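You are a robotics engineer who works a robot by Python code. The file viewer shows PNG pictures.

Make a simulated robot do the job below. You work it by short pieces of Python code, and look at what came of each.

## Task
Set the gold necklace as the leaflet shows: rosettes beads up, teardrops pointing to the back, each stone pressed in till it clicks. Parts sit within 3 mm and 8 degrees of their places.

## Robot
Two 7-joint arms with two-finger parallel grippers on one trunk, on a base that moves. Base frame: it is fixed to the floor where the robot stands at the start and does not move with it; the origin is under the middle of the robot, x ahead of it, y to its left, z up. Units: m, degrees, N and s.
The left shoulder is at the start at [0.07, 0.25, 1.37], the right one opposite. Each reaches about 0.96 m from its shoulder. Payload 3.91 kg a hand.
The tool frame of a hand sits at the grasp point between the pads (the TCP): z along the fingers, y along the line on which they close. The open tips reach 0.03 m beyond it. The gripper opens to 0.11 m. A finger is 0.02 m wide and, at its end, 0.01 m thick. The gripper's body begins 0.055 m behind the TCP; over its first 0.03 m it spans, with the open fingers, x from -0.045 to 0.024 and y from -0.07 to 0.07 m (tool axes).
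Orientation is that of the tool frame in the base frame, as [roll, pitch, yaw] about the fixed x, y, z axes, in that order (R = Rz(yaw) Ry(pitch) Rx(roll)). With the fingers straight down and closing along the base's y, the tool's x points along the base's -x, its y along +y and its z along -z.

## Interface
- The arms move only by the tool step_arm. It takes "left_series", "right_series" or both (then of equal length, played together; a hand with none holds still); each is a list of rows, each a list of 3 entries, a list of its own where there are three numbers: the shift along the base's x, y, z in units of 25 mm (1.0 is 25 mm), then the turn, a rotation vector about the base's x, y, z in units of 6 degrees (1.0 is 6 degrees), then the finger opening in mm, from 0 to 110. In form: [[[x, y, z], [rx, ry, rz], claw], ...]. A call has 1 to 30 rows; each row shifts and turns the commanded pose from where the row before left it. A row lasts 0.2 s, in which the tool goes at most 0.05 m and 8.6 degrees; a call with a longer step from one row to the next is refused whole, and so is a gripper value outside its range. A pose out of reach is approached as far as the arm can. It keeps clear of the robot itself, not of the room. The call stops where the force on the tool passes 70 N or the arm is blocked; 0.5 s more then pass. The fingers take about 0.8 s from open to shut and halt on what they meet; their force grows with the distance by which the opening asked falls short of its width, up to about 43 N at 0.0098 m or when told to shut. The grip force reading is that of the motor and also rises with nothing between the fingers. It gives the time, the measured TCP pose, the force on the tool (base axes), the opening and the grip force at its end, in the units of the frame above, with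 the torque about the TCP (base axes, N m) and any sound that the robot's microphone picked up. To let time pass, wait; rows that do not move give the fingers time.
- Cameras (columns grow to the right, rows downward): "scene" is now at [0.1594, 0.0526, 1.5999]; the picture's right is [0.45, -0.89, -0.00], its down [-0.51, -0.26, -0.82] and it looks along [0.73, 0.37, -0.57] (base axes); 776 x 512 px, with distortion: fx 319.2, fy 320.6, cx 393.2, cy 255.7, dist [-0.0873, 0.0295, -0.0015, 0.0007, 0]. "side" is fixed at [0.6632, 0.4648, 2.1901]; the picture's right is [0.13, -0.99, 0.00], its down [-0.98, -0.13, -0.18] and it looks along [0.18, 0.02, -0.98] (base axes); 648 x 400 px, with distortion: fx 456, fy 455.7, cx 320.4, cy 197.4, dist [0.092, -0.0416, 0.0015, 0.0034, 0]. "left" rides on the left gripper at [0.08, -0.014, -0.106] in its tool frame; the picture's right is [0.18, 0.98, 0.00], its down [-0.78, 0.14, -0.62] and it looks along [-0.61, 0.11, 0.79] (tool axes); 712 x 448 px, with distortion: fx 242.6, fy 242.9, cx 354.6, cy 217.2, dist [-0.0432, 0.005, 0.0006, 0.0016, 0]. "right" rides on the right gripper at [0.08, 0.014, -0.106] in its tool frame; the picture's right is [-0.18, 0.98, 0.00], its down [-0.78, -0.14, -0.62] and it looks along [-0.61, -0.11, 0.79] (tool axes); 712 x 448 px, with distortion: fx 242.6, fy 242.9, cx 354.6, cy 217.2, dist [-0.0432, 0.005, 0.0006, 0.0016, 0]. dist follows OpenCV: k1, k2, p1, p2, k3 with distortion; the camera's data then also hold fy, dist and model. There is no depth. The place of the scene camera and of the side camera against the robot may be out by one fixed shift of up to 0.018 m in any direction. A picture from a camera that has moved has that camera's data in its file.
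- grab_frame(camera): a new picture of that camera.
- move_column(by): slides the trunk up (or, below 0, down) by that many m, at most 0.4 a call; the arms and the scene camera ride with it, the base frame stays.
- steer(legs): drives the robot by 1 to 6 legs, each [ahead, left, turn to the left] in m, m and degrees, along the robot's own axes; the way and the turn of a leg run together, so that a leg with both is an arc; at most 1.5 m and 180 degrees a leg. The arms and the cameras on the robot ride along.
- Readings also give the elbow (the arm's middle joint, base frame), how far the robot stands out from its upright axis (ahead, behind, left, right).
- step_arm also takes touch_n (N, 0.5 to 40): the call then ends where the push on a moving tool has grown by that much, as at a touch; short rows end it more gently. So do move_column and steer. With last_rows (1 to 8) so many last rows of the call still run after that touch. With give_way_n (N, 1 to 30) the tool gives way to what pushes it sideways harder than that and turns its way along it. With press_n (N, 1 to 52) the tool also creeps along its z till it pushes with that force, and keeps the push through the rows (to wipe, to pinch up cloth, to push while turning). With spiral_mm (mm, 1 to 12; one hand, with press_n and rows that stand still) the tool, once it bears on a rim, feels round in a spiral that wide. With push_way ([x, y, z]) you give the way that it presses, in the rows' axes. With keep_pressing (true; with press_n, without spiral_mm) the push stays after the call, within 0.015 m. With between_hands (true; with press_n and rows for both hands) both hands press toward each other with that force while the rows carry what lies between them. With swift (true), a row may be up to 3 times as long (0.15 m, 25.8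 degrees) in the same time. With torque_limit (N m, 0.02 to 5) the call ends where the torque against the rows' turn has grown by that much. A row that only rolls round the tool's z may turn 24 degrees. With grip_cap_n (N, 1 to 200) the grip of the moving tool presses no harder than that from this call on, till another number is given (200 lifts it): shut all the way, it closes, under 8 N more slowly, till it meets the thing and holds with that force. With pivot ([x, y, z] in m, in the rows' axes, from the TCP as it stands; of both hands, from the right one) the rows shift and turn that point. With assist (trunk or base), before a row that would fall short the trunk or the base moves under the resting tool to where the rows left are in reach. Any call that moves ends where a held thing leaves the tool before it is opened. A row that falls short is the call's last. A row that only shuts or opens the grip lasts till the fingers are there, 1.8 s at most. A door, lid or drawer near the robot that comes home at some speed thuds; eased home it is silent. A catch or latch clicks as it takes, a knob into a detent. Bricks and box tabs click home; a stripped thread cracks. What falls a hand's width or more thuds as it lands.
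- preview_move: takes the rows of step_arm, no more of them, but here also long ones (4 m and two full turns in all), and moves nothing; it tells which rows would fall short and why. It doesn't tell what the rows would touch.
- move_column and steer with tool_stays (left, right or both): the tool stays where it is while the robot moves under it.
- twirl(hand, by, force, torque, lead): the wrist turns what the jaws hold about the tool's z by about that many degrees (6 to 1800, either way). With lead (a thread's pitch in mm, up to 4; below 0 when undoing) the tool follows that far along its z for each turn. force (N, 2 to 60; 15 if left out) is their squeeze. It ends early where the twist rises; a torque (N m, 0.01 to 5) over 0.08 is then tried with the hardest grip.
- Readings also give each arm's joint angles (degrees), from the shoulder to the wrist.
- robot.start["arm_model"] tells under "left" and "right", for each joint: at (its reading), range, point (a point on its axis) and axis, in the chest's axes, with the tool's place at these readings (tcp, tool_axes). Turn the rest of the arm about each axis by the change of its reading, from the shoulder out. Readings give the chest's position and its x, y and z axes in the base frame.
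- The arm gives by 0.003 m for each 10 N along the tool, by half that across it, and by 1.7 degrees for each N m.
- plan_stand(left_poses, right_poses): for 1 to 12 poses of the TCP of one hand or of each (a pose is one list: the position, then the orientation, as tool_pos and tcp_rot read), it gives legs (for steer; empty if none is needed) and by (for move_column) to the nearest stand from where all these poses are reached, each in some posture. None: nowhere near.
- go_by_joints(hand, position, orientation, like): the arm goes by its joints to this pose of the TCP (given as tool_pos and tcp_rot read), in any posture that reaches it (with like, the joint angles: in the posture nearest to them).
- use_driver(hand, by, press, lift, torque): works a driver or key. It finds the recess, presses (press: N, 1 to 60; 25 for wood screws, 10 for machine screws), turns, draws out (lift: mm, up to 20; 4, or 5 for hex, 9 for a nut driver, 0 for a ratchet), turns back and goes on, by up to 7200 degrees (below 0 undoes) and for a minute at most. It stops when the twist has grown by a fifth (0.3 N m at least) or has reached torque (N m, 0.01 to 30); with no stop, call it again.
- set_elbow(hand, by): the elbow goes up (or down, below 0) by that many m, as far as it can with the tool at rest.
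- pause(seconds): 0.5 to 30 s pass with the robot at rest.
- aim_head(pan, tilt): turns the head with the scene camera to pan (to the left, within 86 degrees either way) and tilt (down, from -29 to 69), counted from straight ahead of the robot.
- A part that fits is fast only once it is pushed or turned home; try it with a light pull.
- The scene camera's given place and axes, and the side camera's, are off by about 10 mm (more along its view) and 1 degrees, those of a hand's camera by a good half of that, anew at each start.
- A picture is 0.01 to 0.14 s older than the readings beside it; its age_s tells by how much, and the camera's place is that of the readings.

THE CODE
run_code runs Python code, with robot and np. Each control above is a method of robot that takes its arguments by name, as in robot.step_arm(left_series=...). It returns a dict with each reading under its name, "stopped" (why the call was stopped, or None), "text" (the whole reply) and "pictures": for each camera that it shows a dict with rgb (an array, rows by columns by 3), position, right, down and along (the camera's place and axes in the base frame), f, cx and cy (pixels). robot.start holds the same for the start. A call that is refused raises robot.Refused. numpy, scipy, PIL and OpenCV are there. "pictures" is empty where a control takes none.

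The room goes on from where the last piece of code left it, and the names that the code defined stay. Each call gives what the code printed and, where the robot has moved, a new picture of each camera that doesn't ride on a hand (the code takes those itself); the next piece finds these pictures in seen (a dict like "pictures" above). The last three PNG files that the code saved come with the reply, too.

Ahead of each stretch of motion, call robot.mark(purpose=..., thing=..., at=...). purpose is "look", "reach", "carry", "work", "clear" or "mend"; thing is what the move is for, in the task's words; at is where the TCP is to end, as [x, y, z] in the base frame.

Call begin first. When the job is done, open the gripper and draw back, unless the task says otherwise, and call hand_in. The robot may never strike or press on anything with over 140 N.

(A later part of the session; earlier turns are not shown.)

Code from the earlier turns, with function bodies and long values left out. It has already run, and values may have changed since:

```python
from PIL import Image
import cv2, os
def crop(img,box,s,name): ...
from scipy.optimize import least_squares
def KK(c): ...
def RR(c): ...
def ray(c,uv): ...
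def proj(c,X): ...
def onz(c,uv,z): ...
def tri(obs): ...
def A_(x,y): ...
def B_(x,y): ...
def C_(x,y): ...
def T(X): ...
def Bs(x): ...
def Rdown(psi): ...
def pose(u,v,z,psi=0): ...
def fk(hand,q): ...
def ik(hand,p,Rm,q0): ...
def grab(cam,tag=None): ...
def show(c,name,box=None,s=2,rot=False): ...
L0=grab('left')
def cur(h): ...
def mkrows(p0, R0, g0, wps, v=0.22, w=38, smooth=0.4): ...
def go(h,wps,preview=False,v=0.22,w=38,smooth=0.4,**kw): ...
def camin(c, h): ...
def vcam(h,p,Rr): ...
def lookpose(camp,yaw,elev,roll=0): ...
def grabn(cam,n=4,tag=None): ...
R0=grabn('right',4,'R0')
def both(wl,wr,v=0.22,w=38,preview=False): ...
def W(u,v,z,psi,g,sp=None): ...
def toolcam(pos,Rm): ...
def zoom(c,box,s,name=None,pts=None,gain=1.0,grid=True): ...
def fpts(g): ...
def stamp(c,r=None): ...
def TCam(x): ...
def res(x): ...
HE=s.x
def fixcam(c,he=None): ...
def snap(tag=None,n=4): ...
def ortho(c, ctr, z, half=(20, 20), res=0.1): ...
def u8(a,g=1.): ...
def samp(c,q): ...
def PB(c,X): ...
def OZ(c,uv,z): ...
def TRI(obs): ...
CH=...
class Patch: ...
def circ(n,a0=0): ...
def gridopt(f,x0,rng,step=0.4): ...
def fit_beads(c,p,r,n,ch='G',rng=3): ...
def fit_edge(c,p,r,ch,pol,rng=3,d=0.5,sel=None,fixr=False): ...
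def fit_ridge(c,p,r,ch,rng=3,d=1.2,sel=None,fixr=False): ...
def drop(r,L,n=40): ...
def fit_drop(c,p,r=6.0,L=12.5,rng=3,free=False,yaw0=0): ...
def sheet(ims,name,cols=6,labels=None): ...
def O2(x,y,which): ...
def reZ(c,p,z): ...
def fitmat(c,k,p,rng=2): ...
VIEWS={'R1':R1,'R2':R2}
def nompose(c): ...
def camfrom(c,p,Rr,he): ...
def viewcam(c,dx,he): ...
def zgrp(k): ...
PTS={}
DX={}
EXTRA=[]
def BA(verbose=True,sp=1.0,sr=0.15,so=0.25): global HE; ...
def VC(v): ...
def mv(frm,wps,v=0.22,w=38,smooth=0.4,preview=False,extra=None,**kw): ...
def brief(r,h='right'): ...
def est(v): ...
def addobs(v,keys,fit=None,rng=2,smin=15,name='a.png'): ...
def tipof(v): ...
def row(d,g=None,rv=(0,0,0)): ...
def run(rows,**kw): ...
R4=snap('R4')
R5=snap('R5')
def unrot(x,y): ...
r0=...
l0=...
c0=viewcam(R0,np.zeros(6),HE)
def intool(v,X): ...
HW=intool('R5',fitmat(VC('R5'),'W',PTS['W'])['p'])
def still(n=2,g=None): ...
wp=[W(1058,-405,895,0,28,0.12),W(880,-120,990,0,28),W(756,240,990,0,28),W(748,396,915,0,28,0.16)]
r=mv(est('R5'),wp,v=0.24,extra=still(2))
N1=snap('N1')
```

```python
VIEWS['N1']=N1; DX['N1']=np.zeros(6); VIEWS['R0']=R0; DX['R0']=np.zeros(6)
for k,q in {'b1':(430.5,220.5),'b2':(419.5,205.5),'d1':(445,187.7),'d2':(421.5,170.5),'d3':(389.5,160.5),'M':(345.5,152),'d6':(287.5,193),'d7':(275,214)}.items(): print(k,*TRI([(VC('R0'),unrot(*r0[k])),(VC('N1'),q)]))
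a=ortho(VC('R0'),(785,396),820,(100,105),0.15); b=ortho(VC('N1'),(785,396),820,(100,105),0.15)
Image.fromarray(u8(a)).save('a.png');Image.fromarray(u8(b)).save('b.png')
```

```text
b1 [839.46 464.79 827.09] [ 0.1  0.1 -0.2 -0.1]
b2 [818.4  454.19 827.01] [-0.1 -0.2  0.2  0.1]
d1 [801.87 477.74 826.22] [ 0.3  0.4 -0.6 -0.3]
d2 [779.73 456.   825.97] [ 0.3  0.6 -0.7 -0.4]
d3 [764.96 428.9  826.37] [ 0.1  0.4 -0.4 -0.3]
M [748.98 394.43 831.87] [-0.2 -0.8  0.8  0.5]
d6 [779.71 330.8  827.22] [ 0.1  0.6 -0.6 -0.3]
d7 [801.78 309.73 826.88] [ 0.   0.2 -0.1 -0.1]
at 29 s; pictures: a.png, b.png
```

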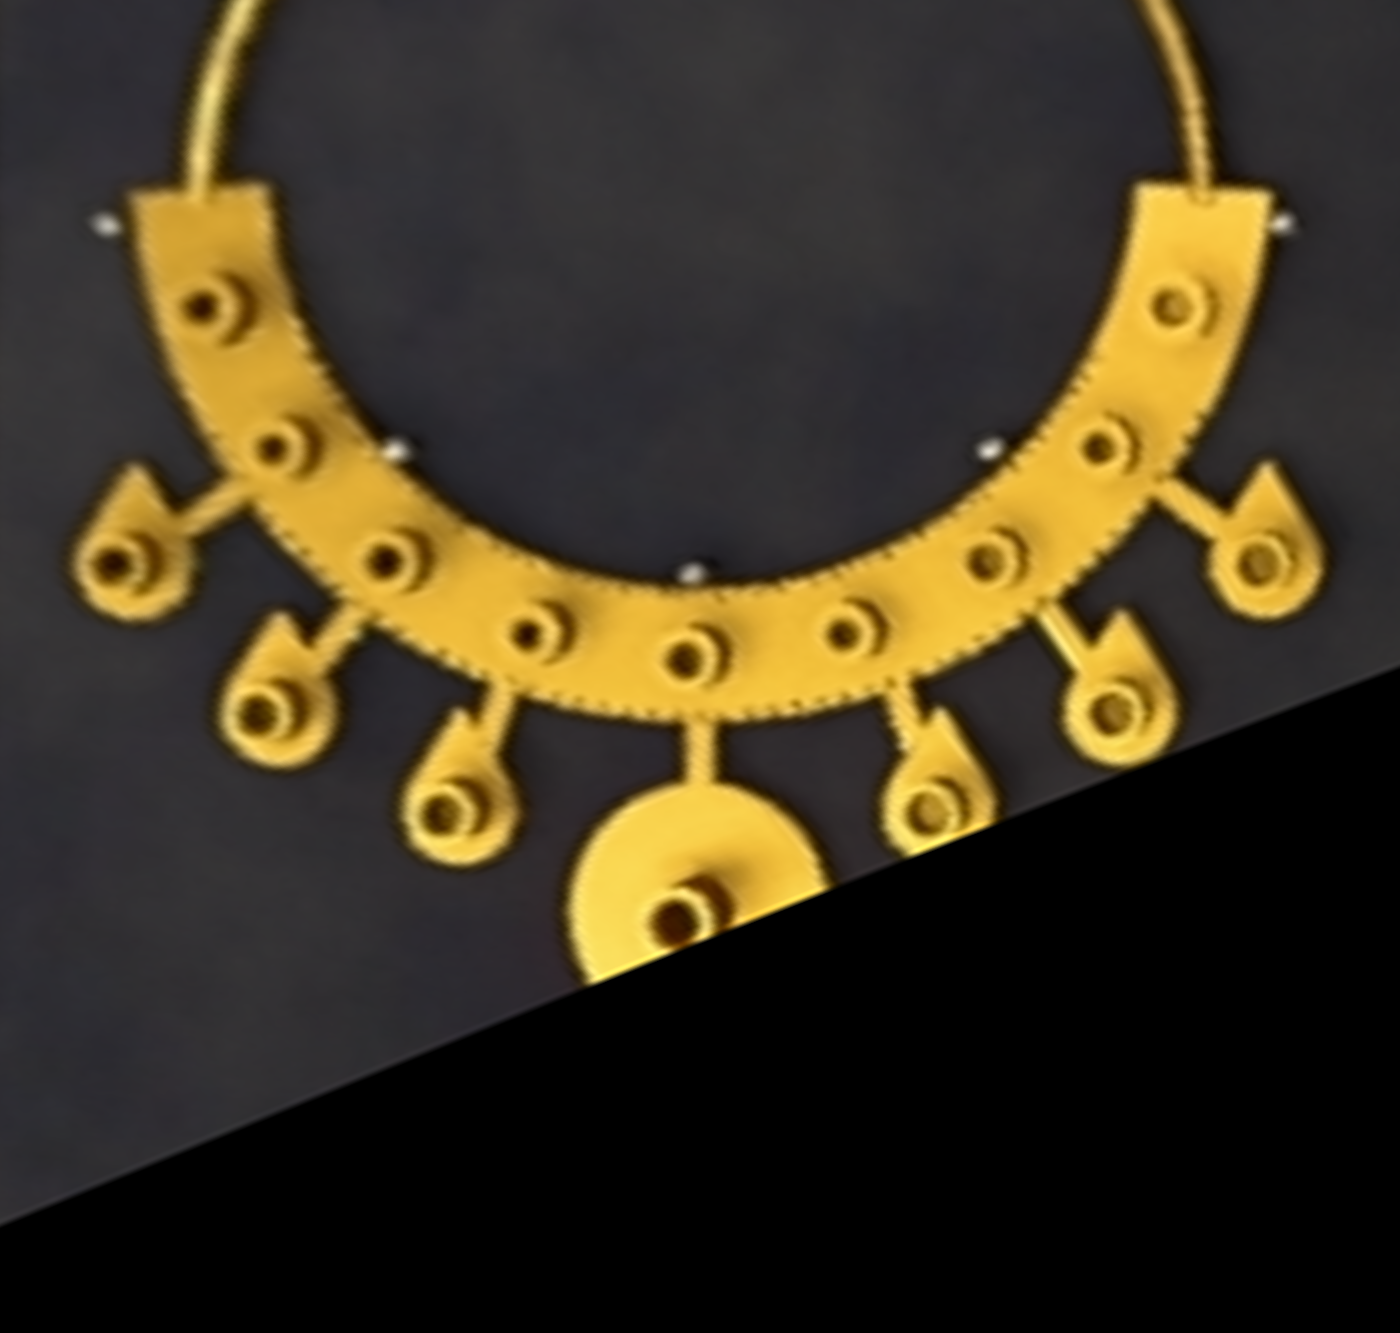

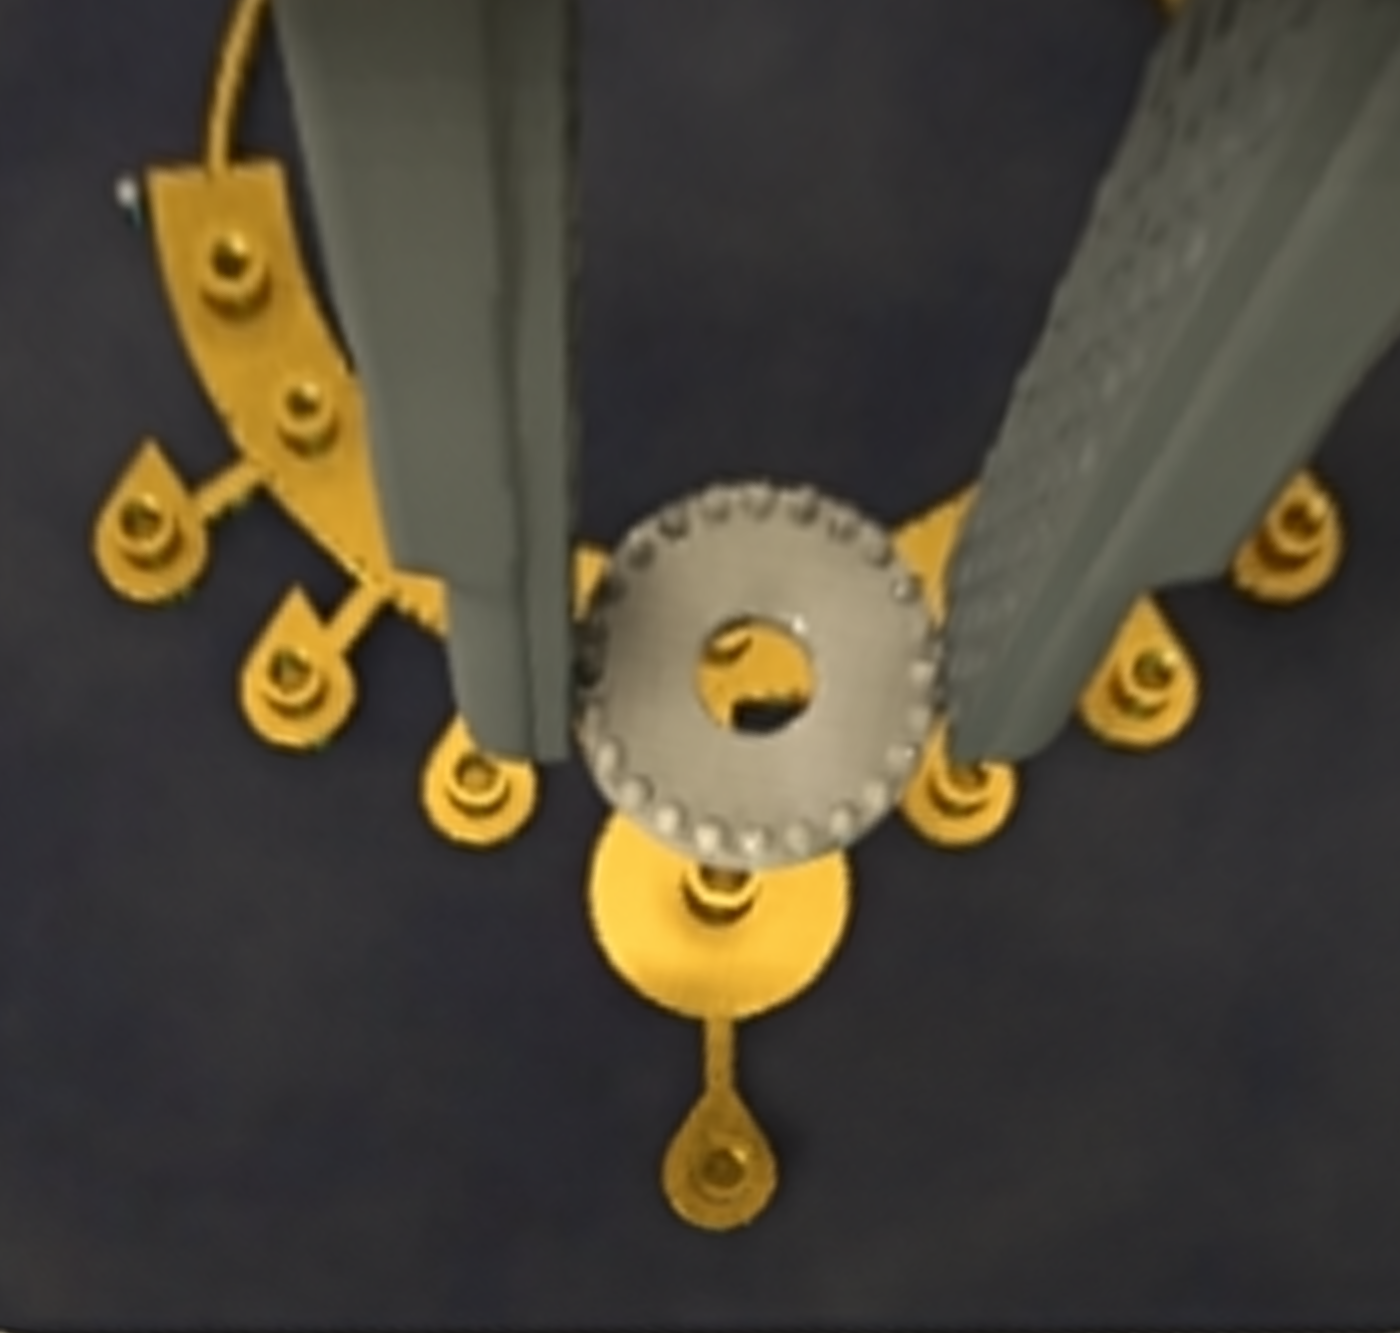

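```python
NM=dict(cu=862.5,cv=394.5,yaw=0.,z=822.5,Ri=65.6,Ro=85.5,Rp=104.8,a1=53.85,a2=36.85,a3=20.05,Rm=114.3,R4=156.0,rp=8.6,rm=19.6,L=16.0,ae=85.7)
NK=list(NM)
def platesL(m):
    o={}
    for k,a in zip(('d1','d2','d3','d5','d6','d7'),(m['a1'],m['a2'],m['a3'],-m['a3'],-m['a2'],-m['a1'])): o[k]=m['Rp']*np.array([-np.cos(np.radians(a)),np.sin(np.radians(a))])
    o['d4']=np.array([-m['R4'],0]); return o
def n2b(m,Pl): a=np.radians(m['yaw']); return np.array(Pl)@np.array([[np.cos(a),np.sin(a)],[-np.sin(a),np.cos(a)]])+[m['cu'],m['cv']]
def b2n(m,Pb): a=np.radians(m['yaw']); return (np.array(Pb)-[m['cu'],m['cv']])@np.array([[np.cos(a),-np.sin(a)],[np.sin(a),np.cos(a)]])
def prims(m):
    # (kind, geometry, sample points, outward normals)
    o=[]; pl=platesL(m)
    a=np.radians(np.arange(-82,82.1,1.0)); D=np.c_[-np.cos(a),np.sin(a)]
    o.append(('c',(np.zeros(2),m['Ro'],1),m['Ro']*D,D)); o.append(('c',(np.zeros(2),m['Ri'],-1),m['Ri']*D,-D))
    D=circ(72); o.append(('c',(np.array([-m['Rm'],0]),m['rm'],1),np.array([-m['Rm'],0])+m['rm']*D,D))
    a0=np.arccos(m['rp']/m['L']); aa=np.linspace(a0,2*np.pi-a0,26); D=np.c_[np.cos(aa),np.sin(aa)]; t=np.linspace(.1,.75,7)[:,None]
    for k in sorted(pl):
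        c=pl[k]; o.append(('c',(c,m['rp'],1),c+m['rp']*D,D))
        for N in (D[0],D[-1]):
            p=c+m['rp']*N; o.append(('l',(p,N),p+(c+[m['L'],0]-p)*t,np.tile(N,(7,1))))
    for sg in (1,-1):
        a=np.radians(m['ae'])*sg; d=np.array([-np.cos(a),np.sin(a)]); N=np.array([np.sin(a),np.cos(a)])*sg
        rr=np.array([2,3.5,5,6.5,13.5,15,16.5,18])[:,None]+m['Ri']; o.append(('l',(d*70,N),rr*d,np.tile(N,(8,1))))
    return o
def edges(c,m,rng=2.5,excl=None):
    out=[]; ts=np.arange(-rng-1.8,rng+1.81,0.1)
    for i,(kind,geo,Pl,N) in enumerate(prims(m)):
        Pp=n2b(m,(Pl[:,None,:]+ts[None,:,None]*N[:,None,:]).reshape(-1,2))
        q=PB(c,np.c_[Pp,np.full(len(Pp),m['z'])]).reshape(len(Pl),len(ts),2); rgb=samp(c,q); Rr=rgb[...,0]
        for j in range(len(Pl)):
            if q[j].min()<3 or q[j,:,0].max()>708 or q[j,:,1].max()>300: continue
            gr=Rr[j,:-6]-Rr[j,6:]; k=np.argmax(gr[15:-15])+15+3
            ins=rgb[j,k-14:k-8].mean(0); ou=rgb[j,k+11:k+17].mean(0)
            if not(ins[0]>85 and ins[2]<0.5*ins[0] and 0.6<ins[1]/ins[0]<0.92 and ou[0]<70 and ou[2]>=0.98*ou[1] and ins[0]>2*ou[0]): continue
            mid=(ins[0]+ou[0])/2; seg=Rr[j,k-9:k+10]; ix=np.where((seg[:-1]>=mid)&(seg[1:]<mid))[0]
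            if len(ix)!=1: continue
            kk=k-9+ix[0]; fr=(Rr[j,kk]-mid)/(Rr[j,kk]-Rr[j,kk+1]); qq=q[j,kk]*(1-fr)+q[j,kk+1]*fr
            if excl is not None and excl(qq): continue
            out.append((i,*qq))
    out=np.array(out); n=cv2.undistortPointsIter(out[:,1:].reshape(-1,1,2).copy(),KK(c),np.array(c['dist'],float),None,None,(3,50,1e-9)).reshape(-1,2)
    return dict(i=out[:,0].astype(int),q=out[:,1:],n=np.c_[n,np.ones(len(n))])
def eres(c,m,E,pr=None):
    d=T(E['n']@RR(c)); o=T(c['position'])*1000; t=(m['z']-o[2])/d[:,2]; Pl=b2n(m,o[:2]+d[:,:2]*t[:,None]); r=np.zeros(len(Pl))
    for i,(kind,geo,_,_) in enumerate(pr or prims(m)):
        s=E['i']==i
        if s.any(): r[s]=(np.linalg.norm(Pl[s]-geo[0],axis=1)-geo[1])*geo[2] if kind=='c' else (Pl[s]-geo[0])@geo[1]
    return r*242/t   # px
def rob(e): return np.sign(e)*np.sqrt(2*np.log1p(e*e/2))
NE={}
def NBA(vs,freeHE=False,verbose=True):
    global HE
    x0=np.r_[[NM[k] for k in NK],np.concatenate([DX[v] for v in vs]),np.zeros(len(vs))]; nk=len(NK); nv=len(vs)
    def f(x,sep=False):
        m=dict(zip(NK,x[:nk])); pr=prims(m); dx=x[nk:nk+6*nv].reshape(-1,6); b=x[nk+6*nv:]; o=[(dx[:,:3]/1.0).ravel(),(dx[:,3:]/0.15).ravel(),(x[:nk]-x0[:nk])/10,b/0.1]; ev={}
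        for i,v in enumerate(vs):
            e=eres(viewcam(VIEWS[v],dx[i],HE),m,NE[v],pr)-b[i]; ev[v]=e; o.append(rob(e/0.2)*0.35)
        return ev if sep else np.concatenate(o)
    s=least_squares(f,x0,max_nfev=40); NM.update(zip(NK,s.x[:nk].tolist())); ev=f(s.x,True)
    for i,v in enumerate(vs):
        DX[v]=s.x[nk+6*i:nk+6*i+6]
        if verbose: print(v,DX[v].round(2),'n',len(ev[v]),'mad',np.median(np.abs(ev[v])).round(3))
    if verbose: print({k:round(x,2) for k,x in NM.items()})
def showfit(v,name,res=0.15):
    c=VC(v); im=u8(ortho(c,(785,396),NM['z'],(100,105),res))
    def px(Pb): return np.c_[(396+105-Pb[:,1])/res-.5,(885-Pb[:,0])/res-.5]
    for _,_,Pl,_ in prims(NM):
        for q in px(n2b(NM,Pl)): cv2.circle(im,(int(q[0]*8),int(q[1]*8)),10,(255,0,0),-1,cv2.LINE_AA,3)
    for q in px(OZ(c,NE[v]['q'],NM['z'])[:,:2]): cv2.circle(im,(int(q[0]*8),int(q[1]*8)),10,(0,255,255),-1,cv2.LINE_AA,3)
    Image.fromarray(im).save(name)
for it in range(2):
    for v in ('R0','N1'): NE[v]=edges(VC(v),NM,2.5 if it==0 else 1.0)
    NBA(['R0','N1'])
showfit('N1','a.png'); showfit('R0','b.png')
```

```text
Traceback (most recent call last):
  File "code25", line 71, in <module>
    for v in ('R0','N1'): NE[v]=edges(VC(v),NM,2.5 if it==0 else 1.0)
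                                ~~~~~^^^^^^^^^^^^^^^^^^^^^^^^^^^^^^^^
  File "code25", line 40, in edges
    out=np.array(out); n=cv2.undistortPointsIter(out[:,1:].reshape(-1,1,2).copy(),KK(c),np.array(c['dist'],float),None,None,(3,50,1e-9)).reshape(-1,2)
                                                 ~~~^^^^^^
IndexError: too many indices for array: array is 1-dimensional, but 2 were indexed
at 29 s; pictures: none, as the robot has not moved
```

```python
for v in ('R0','N1'):
    c=VC(v); print(samp(c,PB(c,[[830,396,822],[760,396,822],[735,396,822],[760,470,822],[848,468,822],[706,390,822]])[None])[0].round(0).tolist())
    q=PB(c,np.c_[np.full(60,779.5),np.linspace(462,468,60),np.full(60,822.5)]); print(samp(c,q[None])[0][::3].round(0).tolist())
```

```text
[[47.0, 47.0, 51.0], [249.0, 209.0, 76.0], [0.0, 0.0, 0.0], [53.0, 52.0, 54.0], [207.0, 158.0, 48.0], [0.0, 0.0, 0.0]]
[[99.0, 69.0, 8.0], [117.0, 87.0, 17.0], [135.0, 104.0, 27.0], [156.0, 125.0, 43.0], [177.0, 146.0, 60.0], [196.0, 166.0, 80.0], [209.0, 179.0, 93.0], [219.0, 189.0, 105.0], [220.0, 192.0, 110.0], [213.0, 186.0, 108.0], [195.0, 171.0, 99.0], [175.0, 152.0, 86.0], [150.0, 129.0, 70.0], [127.0, 108.0, 54.0], [102.0, 85.0, 40.0], [80.0, 66.0, 28.0], [62.0, 50.0, 21.0], [52.0, 42.0, 20.0], [47.0, 38.0, 21.0], [45.0, 38.0, 26.0]]
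[[43.0, 42.0, 46.0], [197.0, 182.0, 148.0], [204.0, 153.0, 43.0], [55.0, 54.0, 56.0], [192.0, 147.0, 50.0], [149.0, 112.0, 36.0]]
[[226.0, 171.0, 54.0], [230.0, 176.0, 62.0], [236.0, 184.0, 74.0], [240.0, 190.0, 86.0], [229.0, 183.0, 89.0], [199.0, 159.0, 78.0], [165.0, 129.0, 60.0], [125.0, 95.0, 41.0], [91.0, 68.0, 29.0], [72.0, 53.0, 25.0], [54.0, 41.0, 24.0], [45.0, 36.0, 27.0], [46.0, 39.0, 34.0], [46.0, 42.0, 42.0], [45.0, 43.0, 45.0], [46.0, 44.0, 47.0], [46.0, 45.0, 48.0], [46.0, 45.0, 49.0], [47.0, 46.0, 50.0], [48.0, 46.0, 51.0]]
at 29 s; pictures: none, as the robot has not moved
```

```python
def edges(c,m,rng=2.5,excl=None):
    out=[]; o=T(c['position'])*1000
    for i,(kind,geo,Pl,N) in enumerate(prims(m)):
        Pb=n2b(m,Pl); q0=PB(c,np.c_[Pb,np.full(len(Pb),m['z'])]); Pb1=n2b(m,Pl+0.5*N); q1=PB(c,np.c_[Pb1,np.full(len(Pb),m['z'])])
        Pb2=n2b(m,Pl+0.5*N[:,::-1]*[1,-1]); q2=PB(c,np.c_[Pb2,np.full(len(Pb),m['z'])])
        dep=(Bs(np.c_[Pb,np.full(len(Pb),m['z'])]/1000)-c['position'])@np.array(c['along'])
        for j in range(len(Pl)):
            if dep[j]<0.04 or q0[j].min()<4 or q0[j,0]>707 or q0[j,1]>330: continue
            tg=q2[j]-q0[j]; nn=np.array([tg[1],-tg[0]])/np.linalg.norm(tg); s=nn@(q1[j]-q0[j])/0.5
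            if s<0: nn=-nn; s=-s
            R_=rng*s; ts=np.arange(-R_-3.6,R_+3.7,0.1); q=q0[j]+ts[:,None]*nn; rgb=samp(c,q[None])[0]; Y=rgb@[.299,.587,.114]
            gr=Y[:-10]-Y[10:]; k=np.argmax(gr[30:-30])+35
            ins=rgb[k-22:k-14].mean(0); ou=rgb[k+24:k+34].mean(0); Yi=Y[k-20:k-12].mean(); Yo=Y[k+14:k+24].mean()
            if not(ins[0]>85 and ins[2]<0.55*ins[0] and 0.6<ins[1]/ins[0]<0.92 and ou[0]<75 and ou[2]>=0.96*ou[1] and Yi>1.8*Yo): continue
            mid=(Yi+Yo)/2; seg=Y[k-9:k+10]; ix=np.where((seg[:-1]>=mid)&(seg[1:]<mid))[0]
            if len(ix)!=1: continue
            kk=k-9+ix[0]; fr=(Y[kk]-mid)/(Y[kk]-Y[kk+1]); qq=q[kk]*(1-fr)+q[kk+1]*fr
            if excl is not None and excl(qq): continue
            out.append((i,*qq))
    out=np.array(out); n=cv2.undistortPointsIter(out[:,1:].reshape(-1,1,2).copy(),KK(c),np.array(c['dist'],float),None,None,(3,50,1e-9)).reshape(-1,2)
    return dict(i=out[:,0].astype(int),q=out[:,1:],n=np.c_[n,np.ones(len(n))])
for it in range(2):
    for v in ('R0','N1'): NE[v]=edges(VC(v),NM,2.5 if it==0 else 1.0)
    NBA(['R0','N1'])
showfit('N1','a.png'); showfit('R0','b.png')
```

```text
R0 [ 0.14 -0.14 -0.31 -0.04 -0.21  0.06] n 457 mad 0.082
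N1 [-0.14  0.15  0.3  -0.06 -0.05 -0.06] n 302 mad 0.091
{'cu': 862.68, 'cv': 393.63, 'yaw': 0.06, 'z': 823.08, 'Ri': 64.83, 'Ro': 84.58, 'Rp': 103.54, 'a1': 54.03, 'a2': 37.02, 'a3': 20.02, 'Rm': 112.38, 'R4': 154.31, 'rp': 8.27, 'rm': 19.04, 'L': 15.7, 'ae': 85.96}
R0 [ 0.12 -0.11 -0.31 -0.04 -0.21  0.06] n 455 mad 0.083
N1 [-0.12  0.11  0.31 -0.07 -0.05 -0.06] n 296 mad 0.092
{'cu': 862.62, 'cv': 393.58, 'yaw': 0.05, 'z': 823.16, 'Ri': 64.79, 'Ro': 84.55, 'Rp': 103.5, 'a1': 54.03, 'a2': 37.03, 'a3': 20.02, 'Rm': 112.34, 'R4': 154.2, 'rp': 8.27, 'rm': 19.03, 'L': 15.68, 'ae': 86.0}
at 29 s; pictures: a.png, b.png
```

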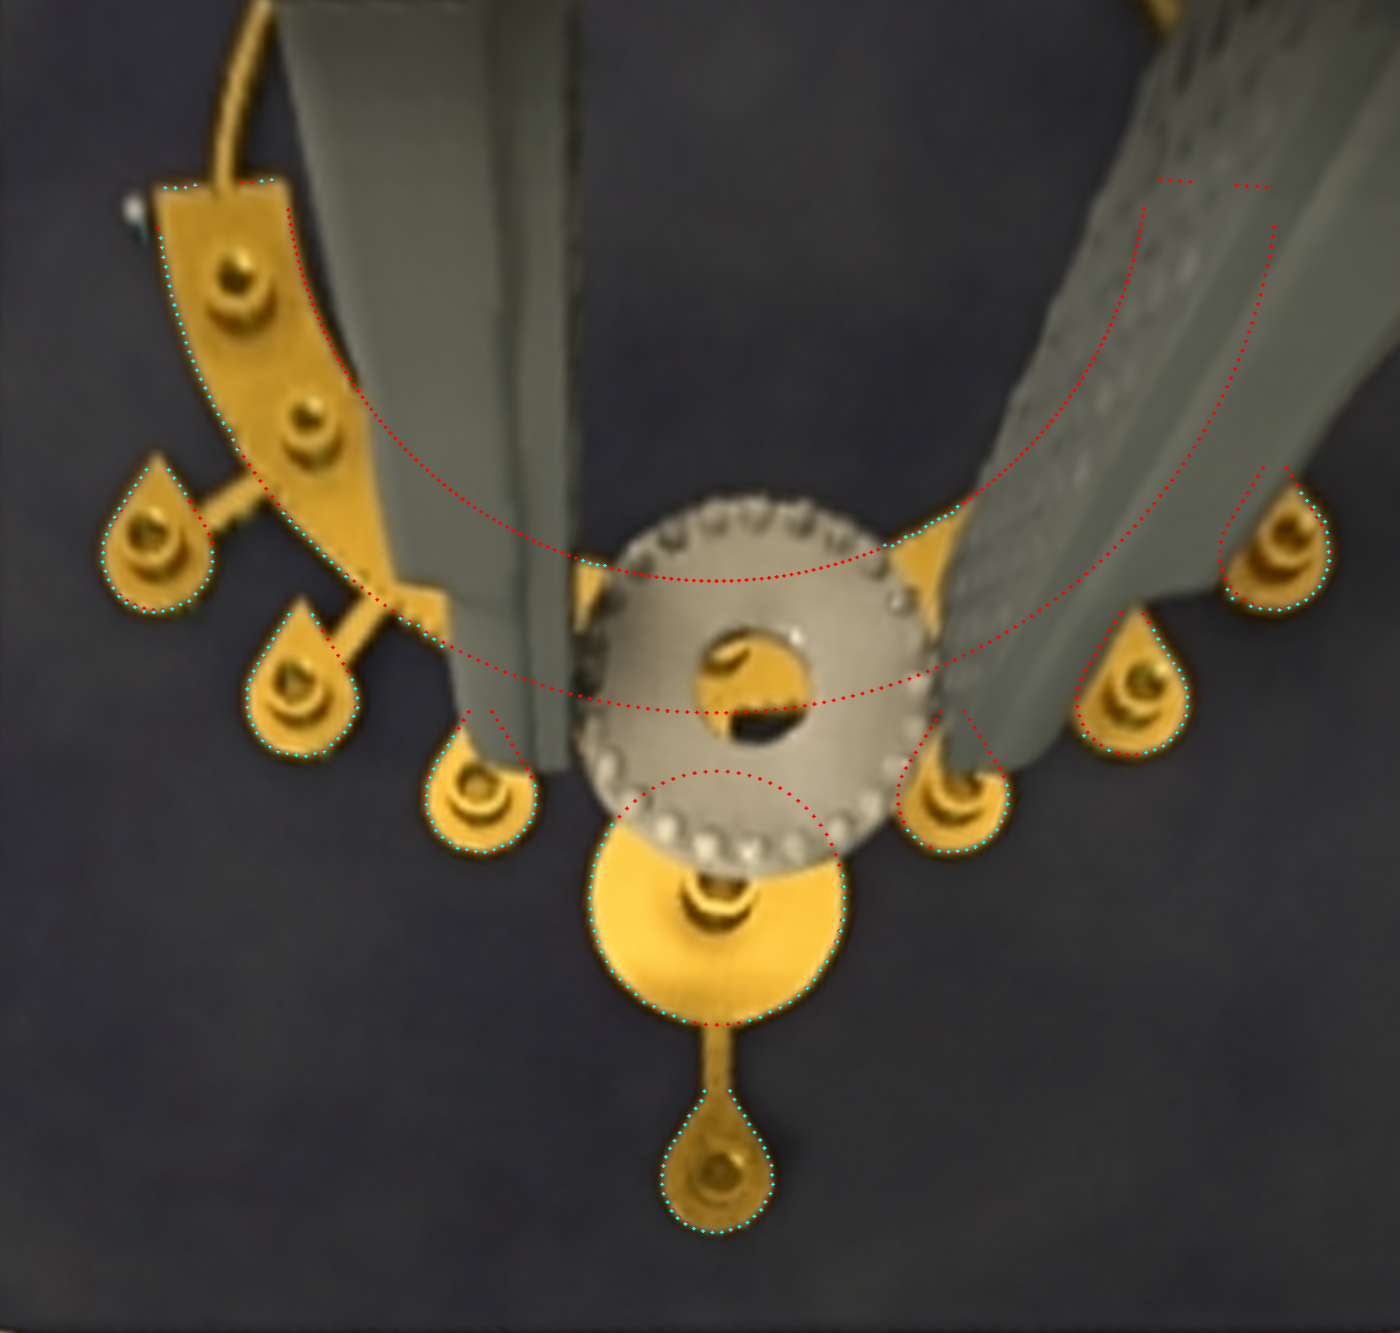

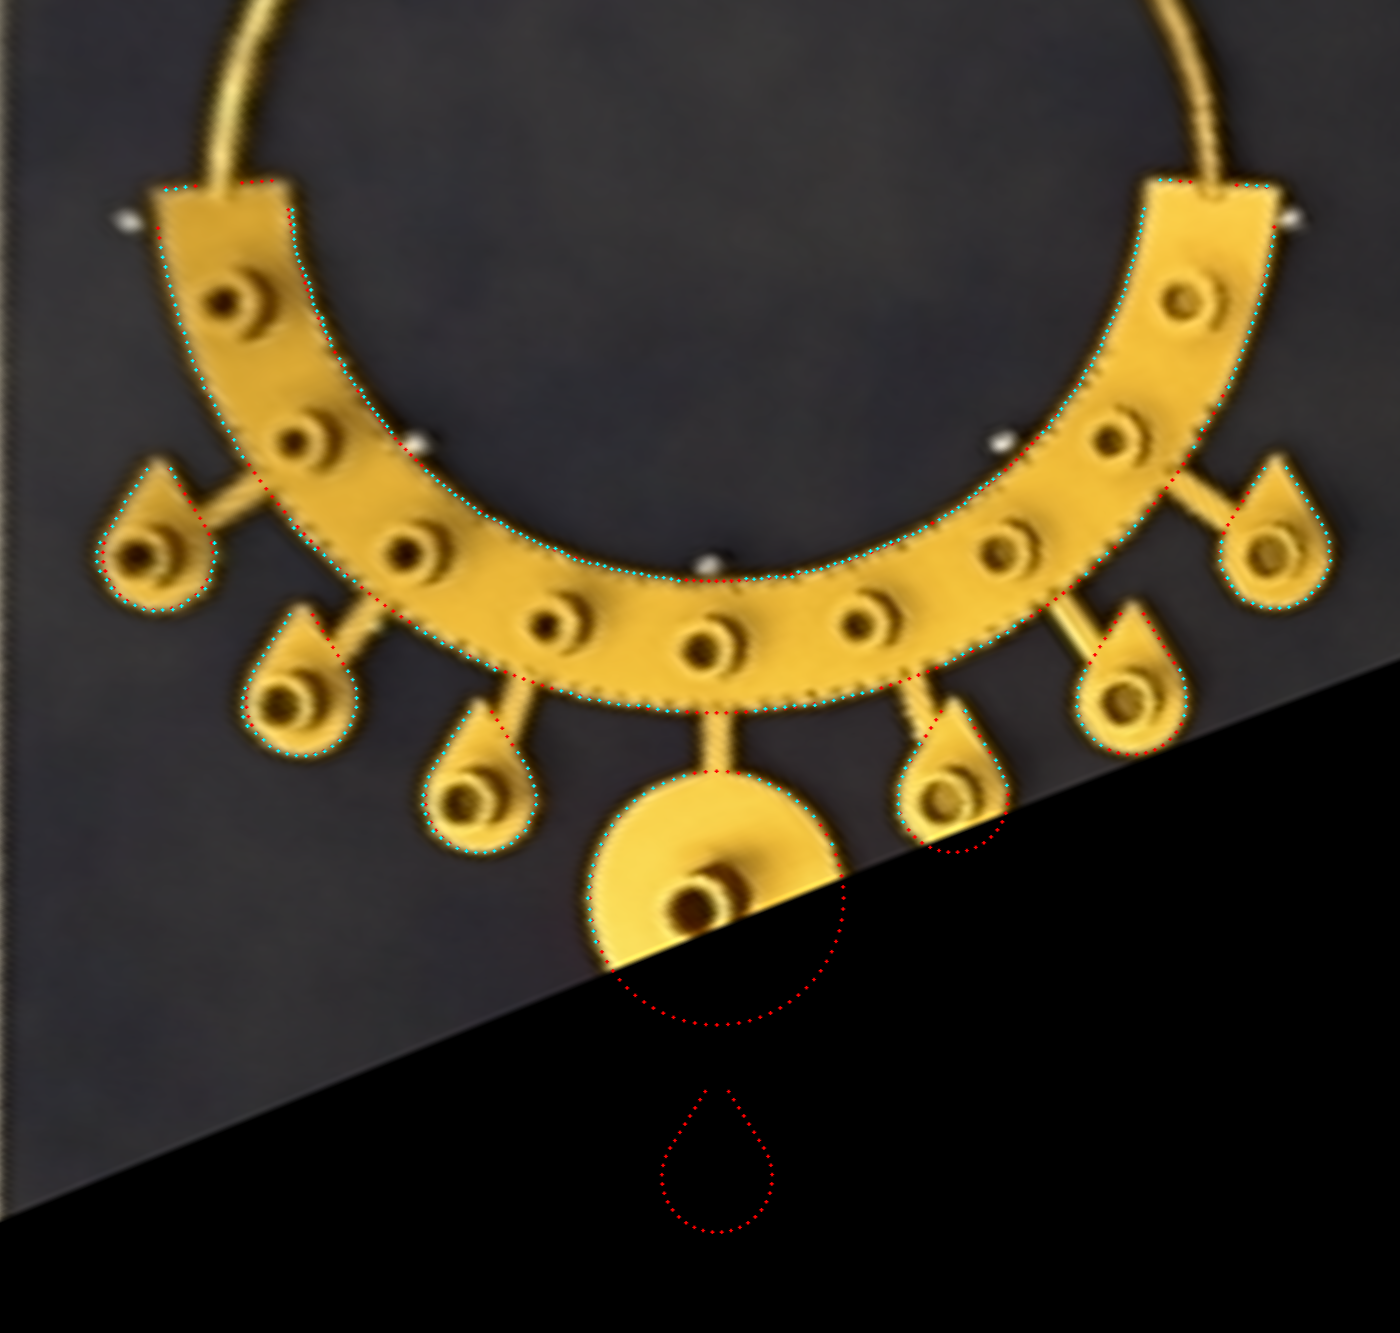

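```python
def handcam(c): return camfrom(c,Bs([0,0,0.03]),Rdown(0),HE)
def sock(k):
    if k=='M': return n2b(NM,[-NM['Rm'],0])
    if k[0]=='d': return n2b(NM,platesL(NM)[k])
    a=np.radians(SA*(5-int(k[1]))); return n2b(NM,SRB*(NM['Ri']+NM['Ro'])/2*np.array([-np.cos(a),np.sin(a)]))
SA=18.;SRB=1.
for c in (R5,N1):
    o=fit_edge(handcam(c),np.array([-1,0,1.]),18.8,'lum',1,1.5,sel=lambda D:np.abs(D[:,1])<0.8); print(o['p'],o['r'])
o1=fit_edge(handcam(R5),np.array([-1,0,1.]),5.6,'lum',-1,1.5); print(o1['p'],o1['r'])
CH['B']=lambda a:a[...,2]
o2=fit_edge(handcam(N1),np.array([-1,0,1.]),5.6,'B',-1,1.5); print(o2['p'],o2['r'])
H=np.array([-1.0,0.0,1.0]); print(sock('M'))
def aim(tgt,H,psi,g,sp=None):
    # TCP waypoint that puts the in-hand point H (du,dv,height over the tips) on tgt
    a=np.radians(psi); d=np.array([np.cos(a)*H[0]-np.sin(a)*H[1],np.sin(a)*H[0]+np.cos(a)*H[1]])
    return W(tgt[0]-d[0],tgt[1]-d[1],tgt[2]-H[2]+30,psi,g,sp)
def where(v,H):
    p,Rr=est(v); return T(p+Rr.apply(np.array([-H[0],H[1],30-H[2]])/1000))*1000
r=mv(est('N1'),[aim(np.r_[sock('M'),850],H,0,28),aim(np.r_[sock('M'),834.5],H,0,28,0.05)],v=0.08,extra=still(2))
def nloc(c,tag,prev=None,rng=3.0):
    VIEWS[tag]=c; DX[tag]=np.zeros(6)
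    for it in range(3):
        NE[tag]=E=edges(VC(tag),NM,rng if it==0 else 0.9); pr=prims(NM)
        f=lambda x:np.r_[x[:3]/1.0,x[3:6]/0.15,x[6]/0.1,rob((eres(viewcam(c,x[:6],HE),NM,E,pr)-x[6])/0.2)*0.35]
        s=least_squares(f,np.r_[DX[tag],0]); DX[tag]=s.x[:6]
    e=eres(VC(tag),NM,E,pr)-s.x[6]; print(tag,'dx',DX[tag].round(2),'n',len(e),'mad',np.median(np.abs(e)).round(3),'tilt',tipof(tag)[1].round(2))
N2=snap('N2'); nloc(N2,'N2'); NBA(['R0','N1','N2']); print(where('N2',H),sock('M')); zoom(N2,(250,90,480,260),6,'a.png')
```

```text
[-1.0125 -0.1925  1.    ] 18.737453399179117
[-1.3352  0.2515  1.    ] 18.89872411341009
[-1.4664  0.0228  1.    ] 5.833843487643049
[-1.4997  0.1672  1.    ] 6.073785050257715
[750.2808 393.4764]
t 30.4 stop None uvz [751.9 392.3 864.4] F [-0.6  0.5 -0.5] Tq [ 0.03 -0.03 -0.01] gap 0.0363 gf 12.5 elbow [0.8  0.02 1.07]
cam-derived tcp [751.4 392.1 863.9] rot err [-0.02 -0.09 -0.26] | read [751.9 392.3 864.4] [-0.2   0.   -0.32]
N2 dx [ 0.65  0.04  0.34 -0.   -0.01 -0.06] n 267 mad 0.108 tilt [-0.11 -0.06 -0.35]
R0 [ 0.06 -0.2  -0.31 -0.05 -0.2   0.08] n 455 mad 0.083
N1 [-0.4   0.14  0.16 -0.08 -0.04 -0.04] n 296 mad 0.096
N2 [ 0.35  0.06  0.15 -0.01 -0.01 -0.04] n 267 mad 0.102
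{'cu': 862.52, 'cv': 393.62, 'yaw': 0.08, 'z': 822.81, 'Ri': 64.83, 'Ro': 84.66, 'Rp': 103.63, 'a1': 54.02, 'a2': 37.03, 'a3': 20.01, 'Rm': 112.42, 'R4': 154.36, 'rp': 8.28, 'rm': 19.04, 'L': 15.74, 'ae': 86.0}
[751.0441 392.2292 835.3184] [750.1011 393.4733]
at 30 s; pictures: scene, side, a.png
```

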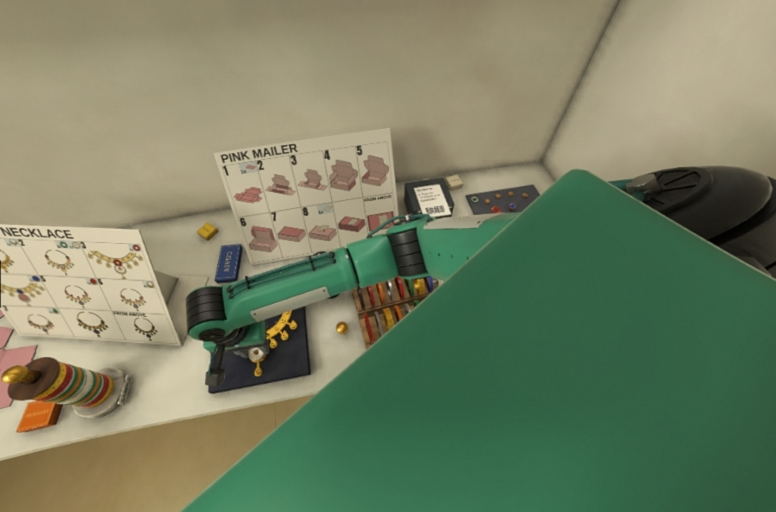

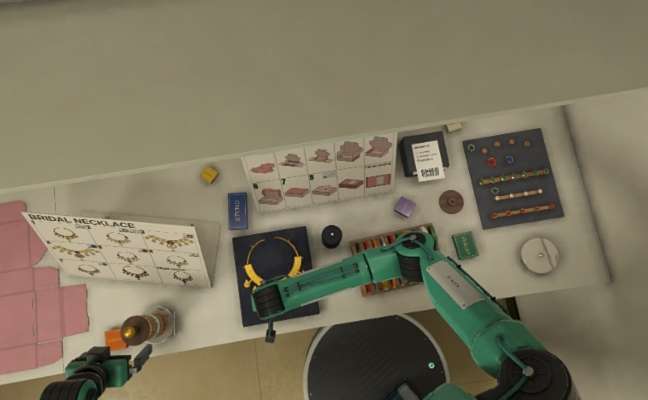

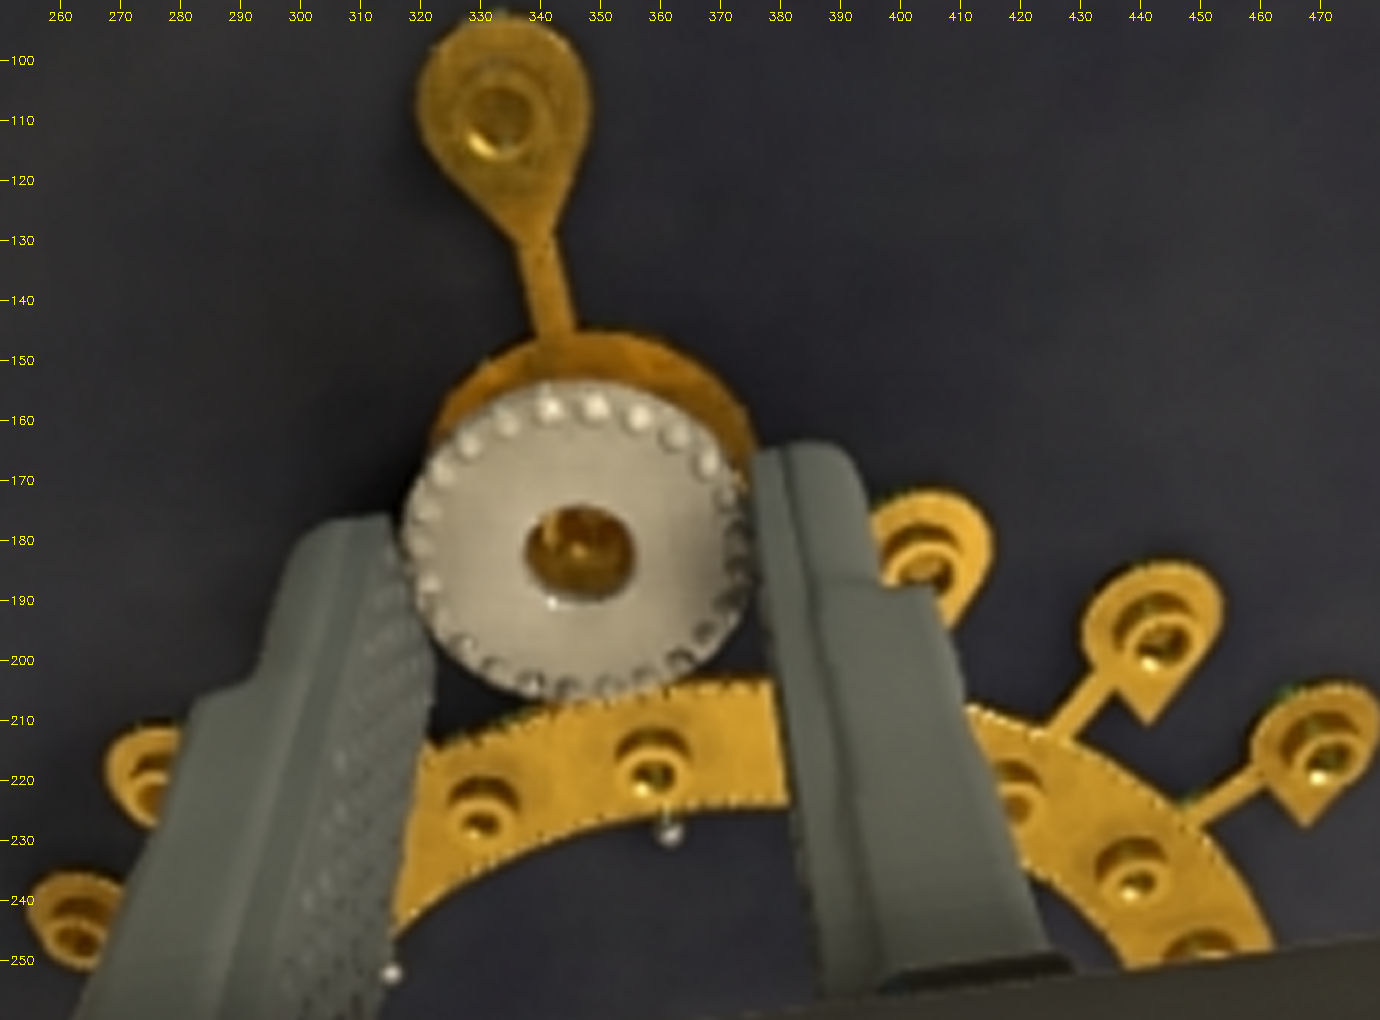

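```python
H=np.array([-1.3,0.15,1.0]); d=sock('M')-where('N2',H)[:2]; print(d)
rows=[row((d[0]*.6,d[1]*.6,-0.8)),row((d[0]*.4,d[1]*.4,-1.0))]+[row((0,0,-1.2))]*10
r=run(rows,touch_n=2.5)
N3=snap('N3'); nloc(N3,'N3'); print(where('N3',H),sock('M')); zoom(N3,(250,90,480,260),6,'a.png')
```

```text
[-0.6438  1.0923]
t 32.2 stop stopped in row 7 (right hand): the force on the tool changed by as much as was asked; the commanded pose now lies on the row's line, as far along as the tool got uvz [750.3 394.3 858.1] F [-0.2 -0.7  0. ] Tq [-0.01  0.    0.04] gap 0.0363 gf 12.4 elbow [0.8  0.02 1.07]
   >> stopped in row 7 (right hand): the force on the tool changed by as much as was asked; the commanded pose now lies on the row's line, as far along as the tool got
cam-derived tcp [751.3 395.8 858.6] rot err [-0.05 -0.11 -0.26] | read [750.3 394.3 858.1] [-0.2   0.   -0.32]
N3 dx [ 0.74 -1.1   0.35 -0.03  0.    0.02] n 233 mad 0.116 tilt [-0.15 -0.05 -0.27]
[750.2927 394.039  829.6831] [750.1011 393.4733]
at 32 s; pictures: scene, side, a.png
```

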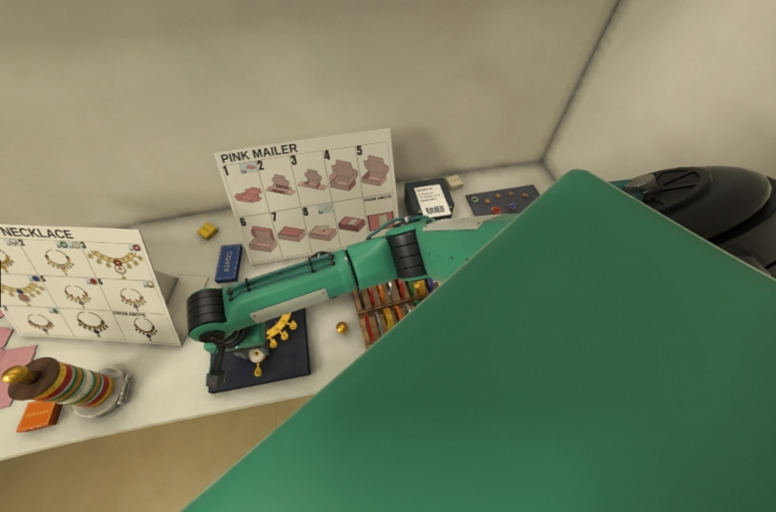

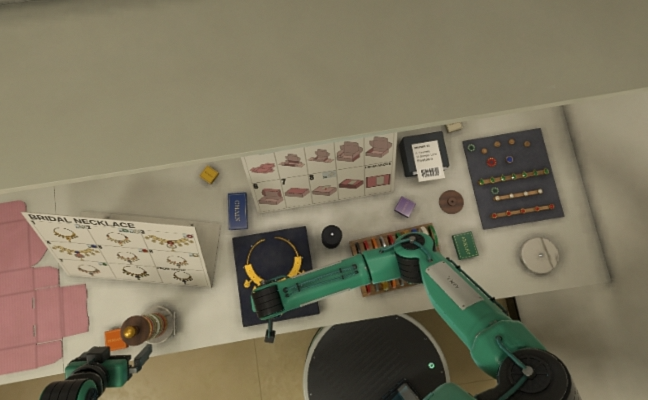

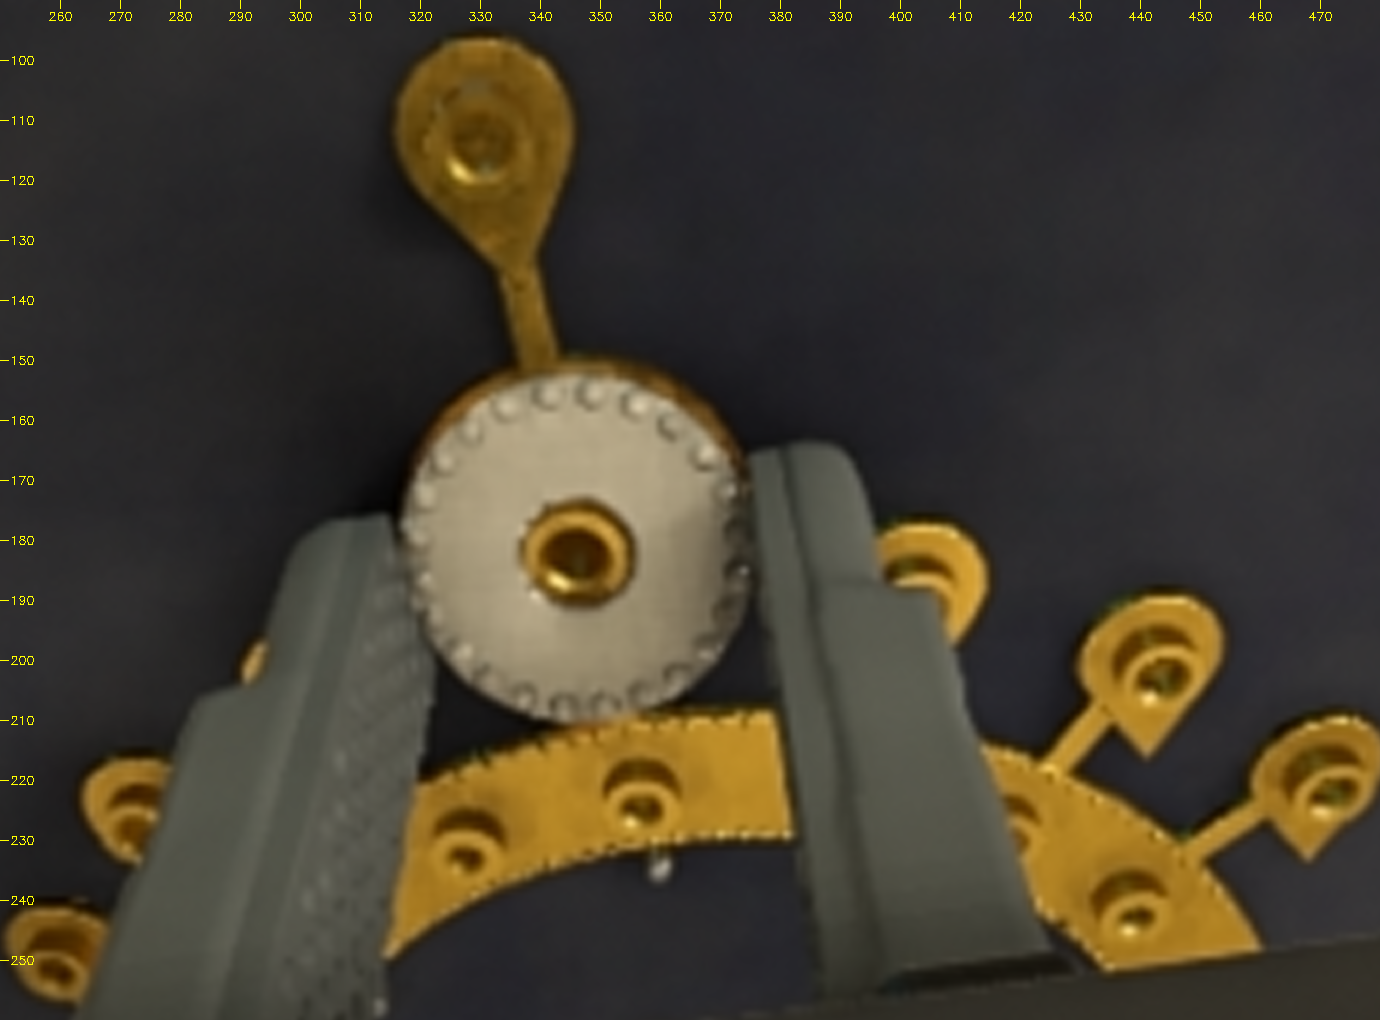

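```python
c=VC('N3'); Ms=sock('M')
top=np.c_[Ms+5.2*circ(24),np.full(24,829.4)]
a=zoom(N3,(325,160,370,205),18,None,PB(c,top),1.3); b=zoom(N3,(325,160,370,205),18,None,None,1.3)
Image.fromarray(np.hstack([a,b])).save('a.png')
# socket top in the earlier, unobstructed views
ims=[]
for v in ('R0','N1'):
    pa=Patch(VC(v),Ms,829.4,10,'lum',0.05); ims.append(pa.pic(np.vstack([Ms+5.2*circ(24),Ms+3.2*circ(24)]),1.0,500))
pa=Patch(c,Ms,829.4,10,'lum',0.05); ims.append(pa.pic(np.vstack([Ms+5.2*circ(24),Ms+3.2*circ(24)]),1.3,500))
sheet(ims,'b.png')
```

```text
at 32 s; pictures: a.png, b.png
```

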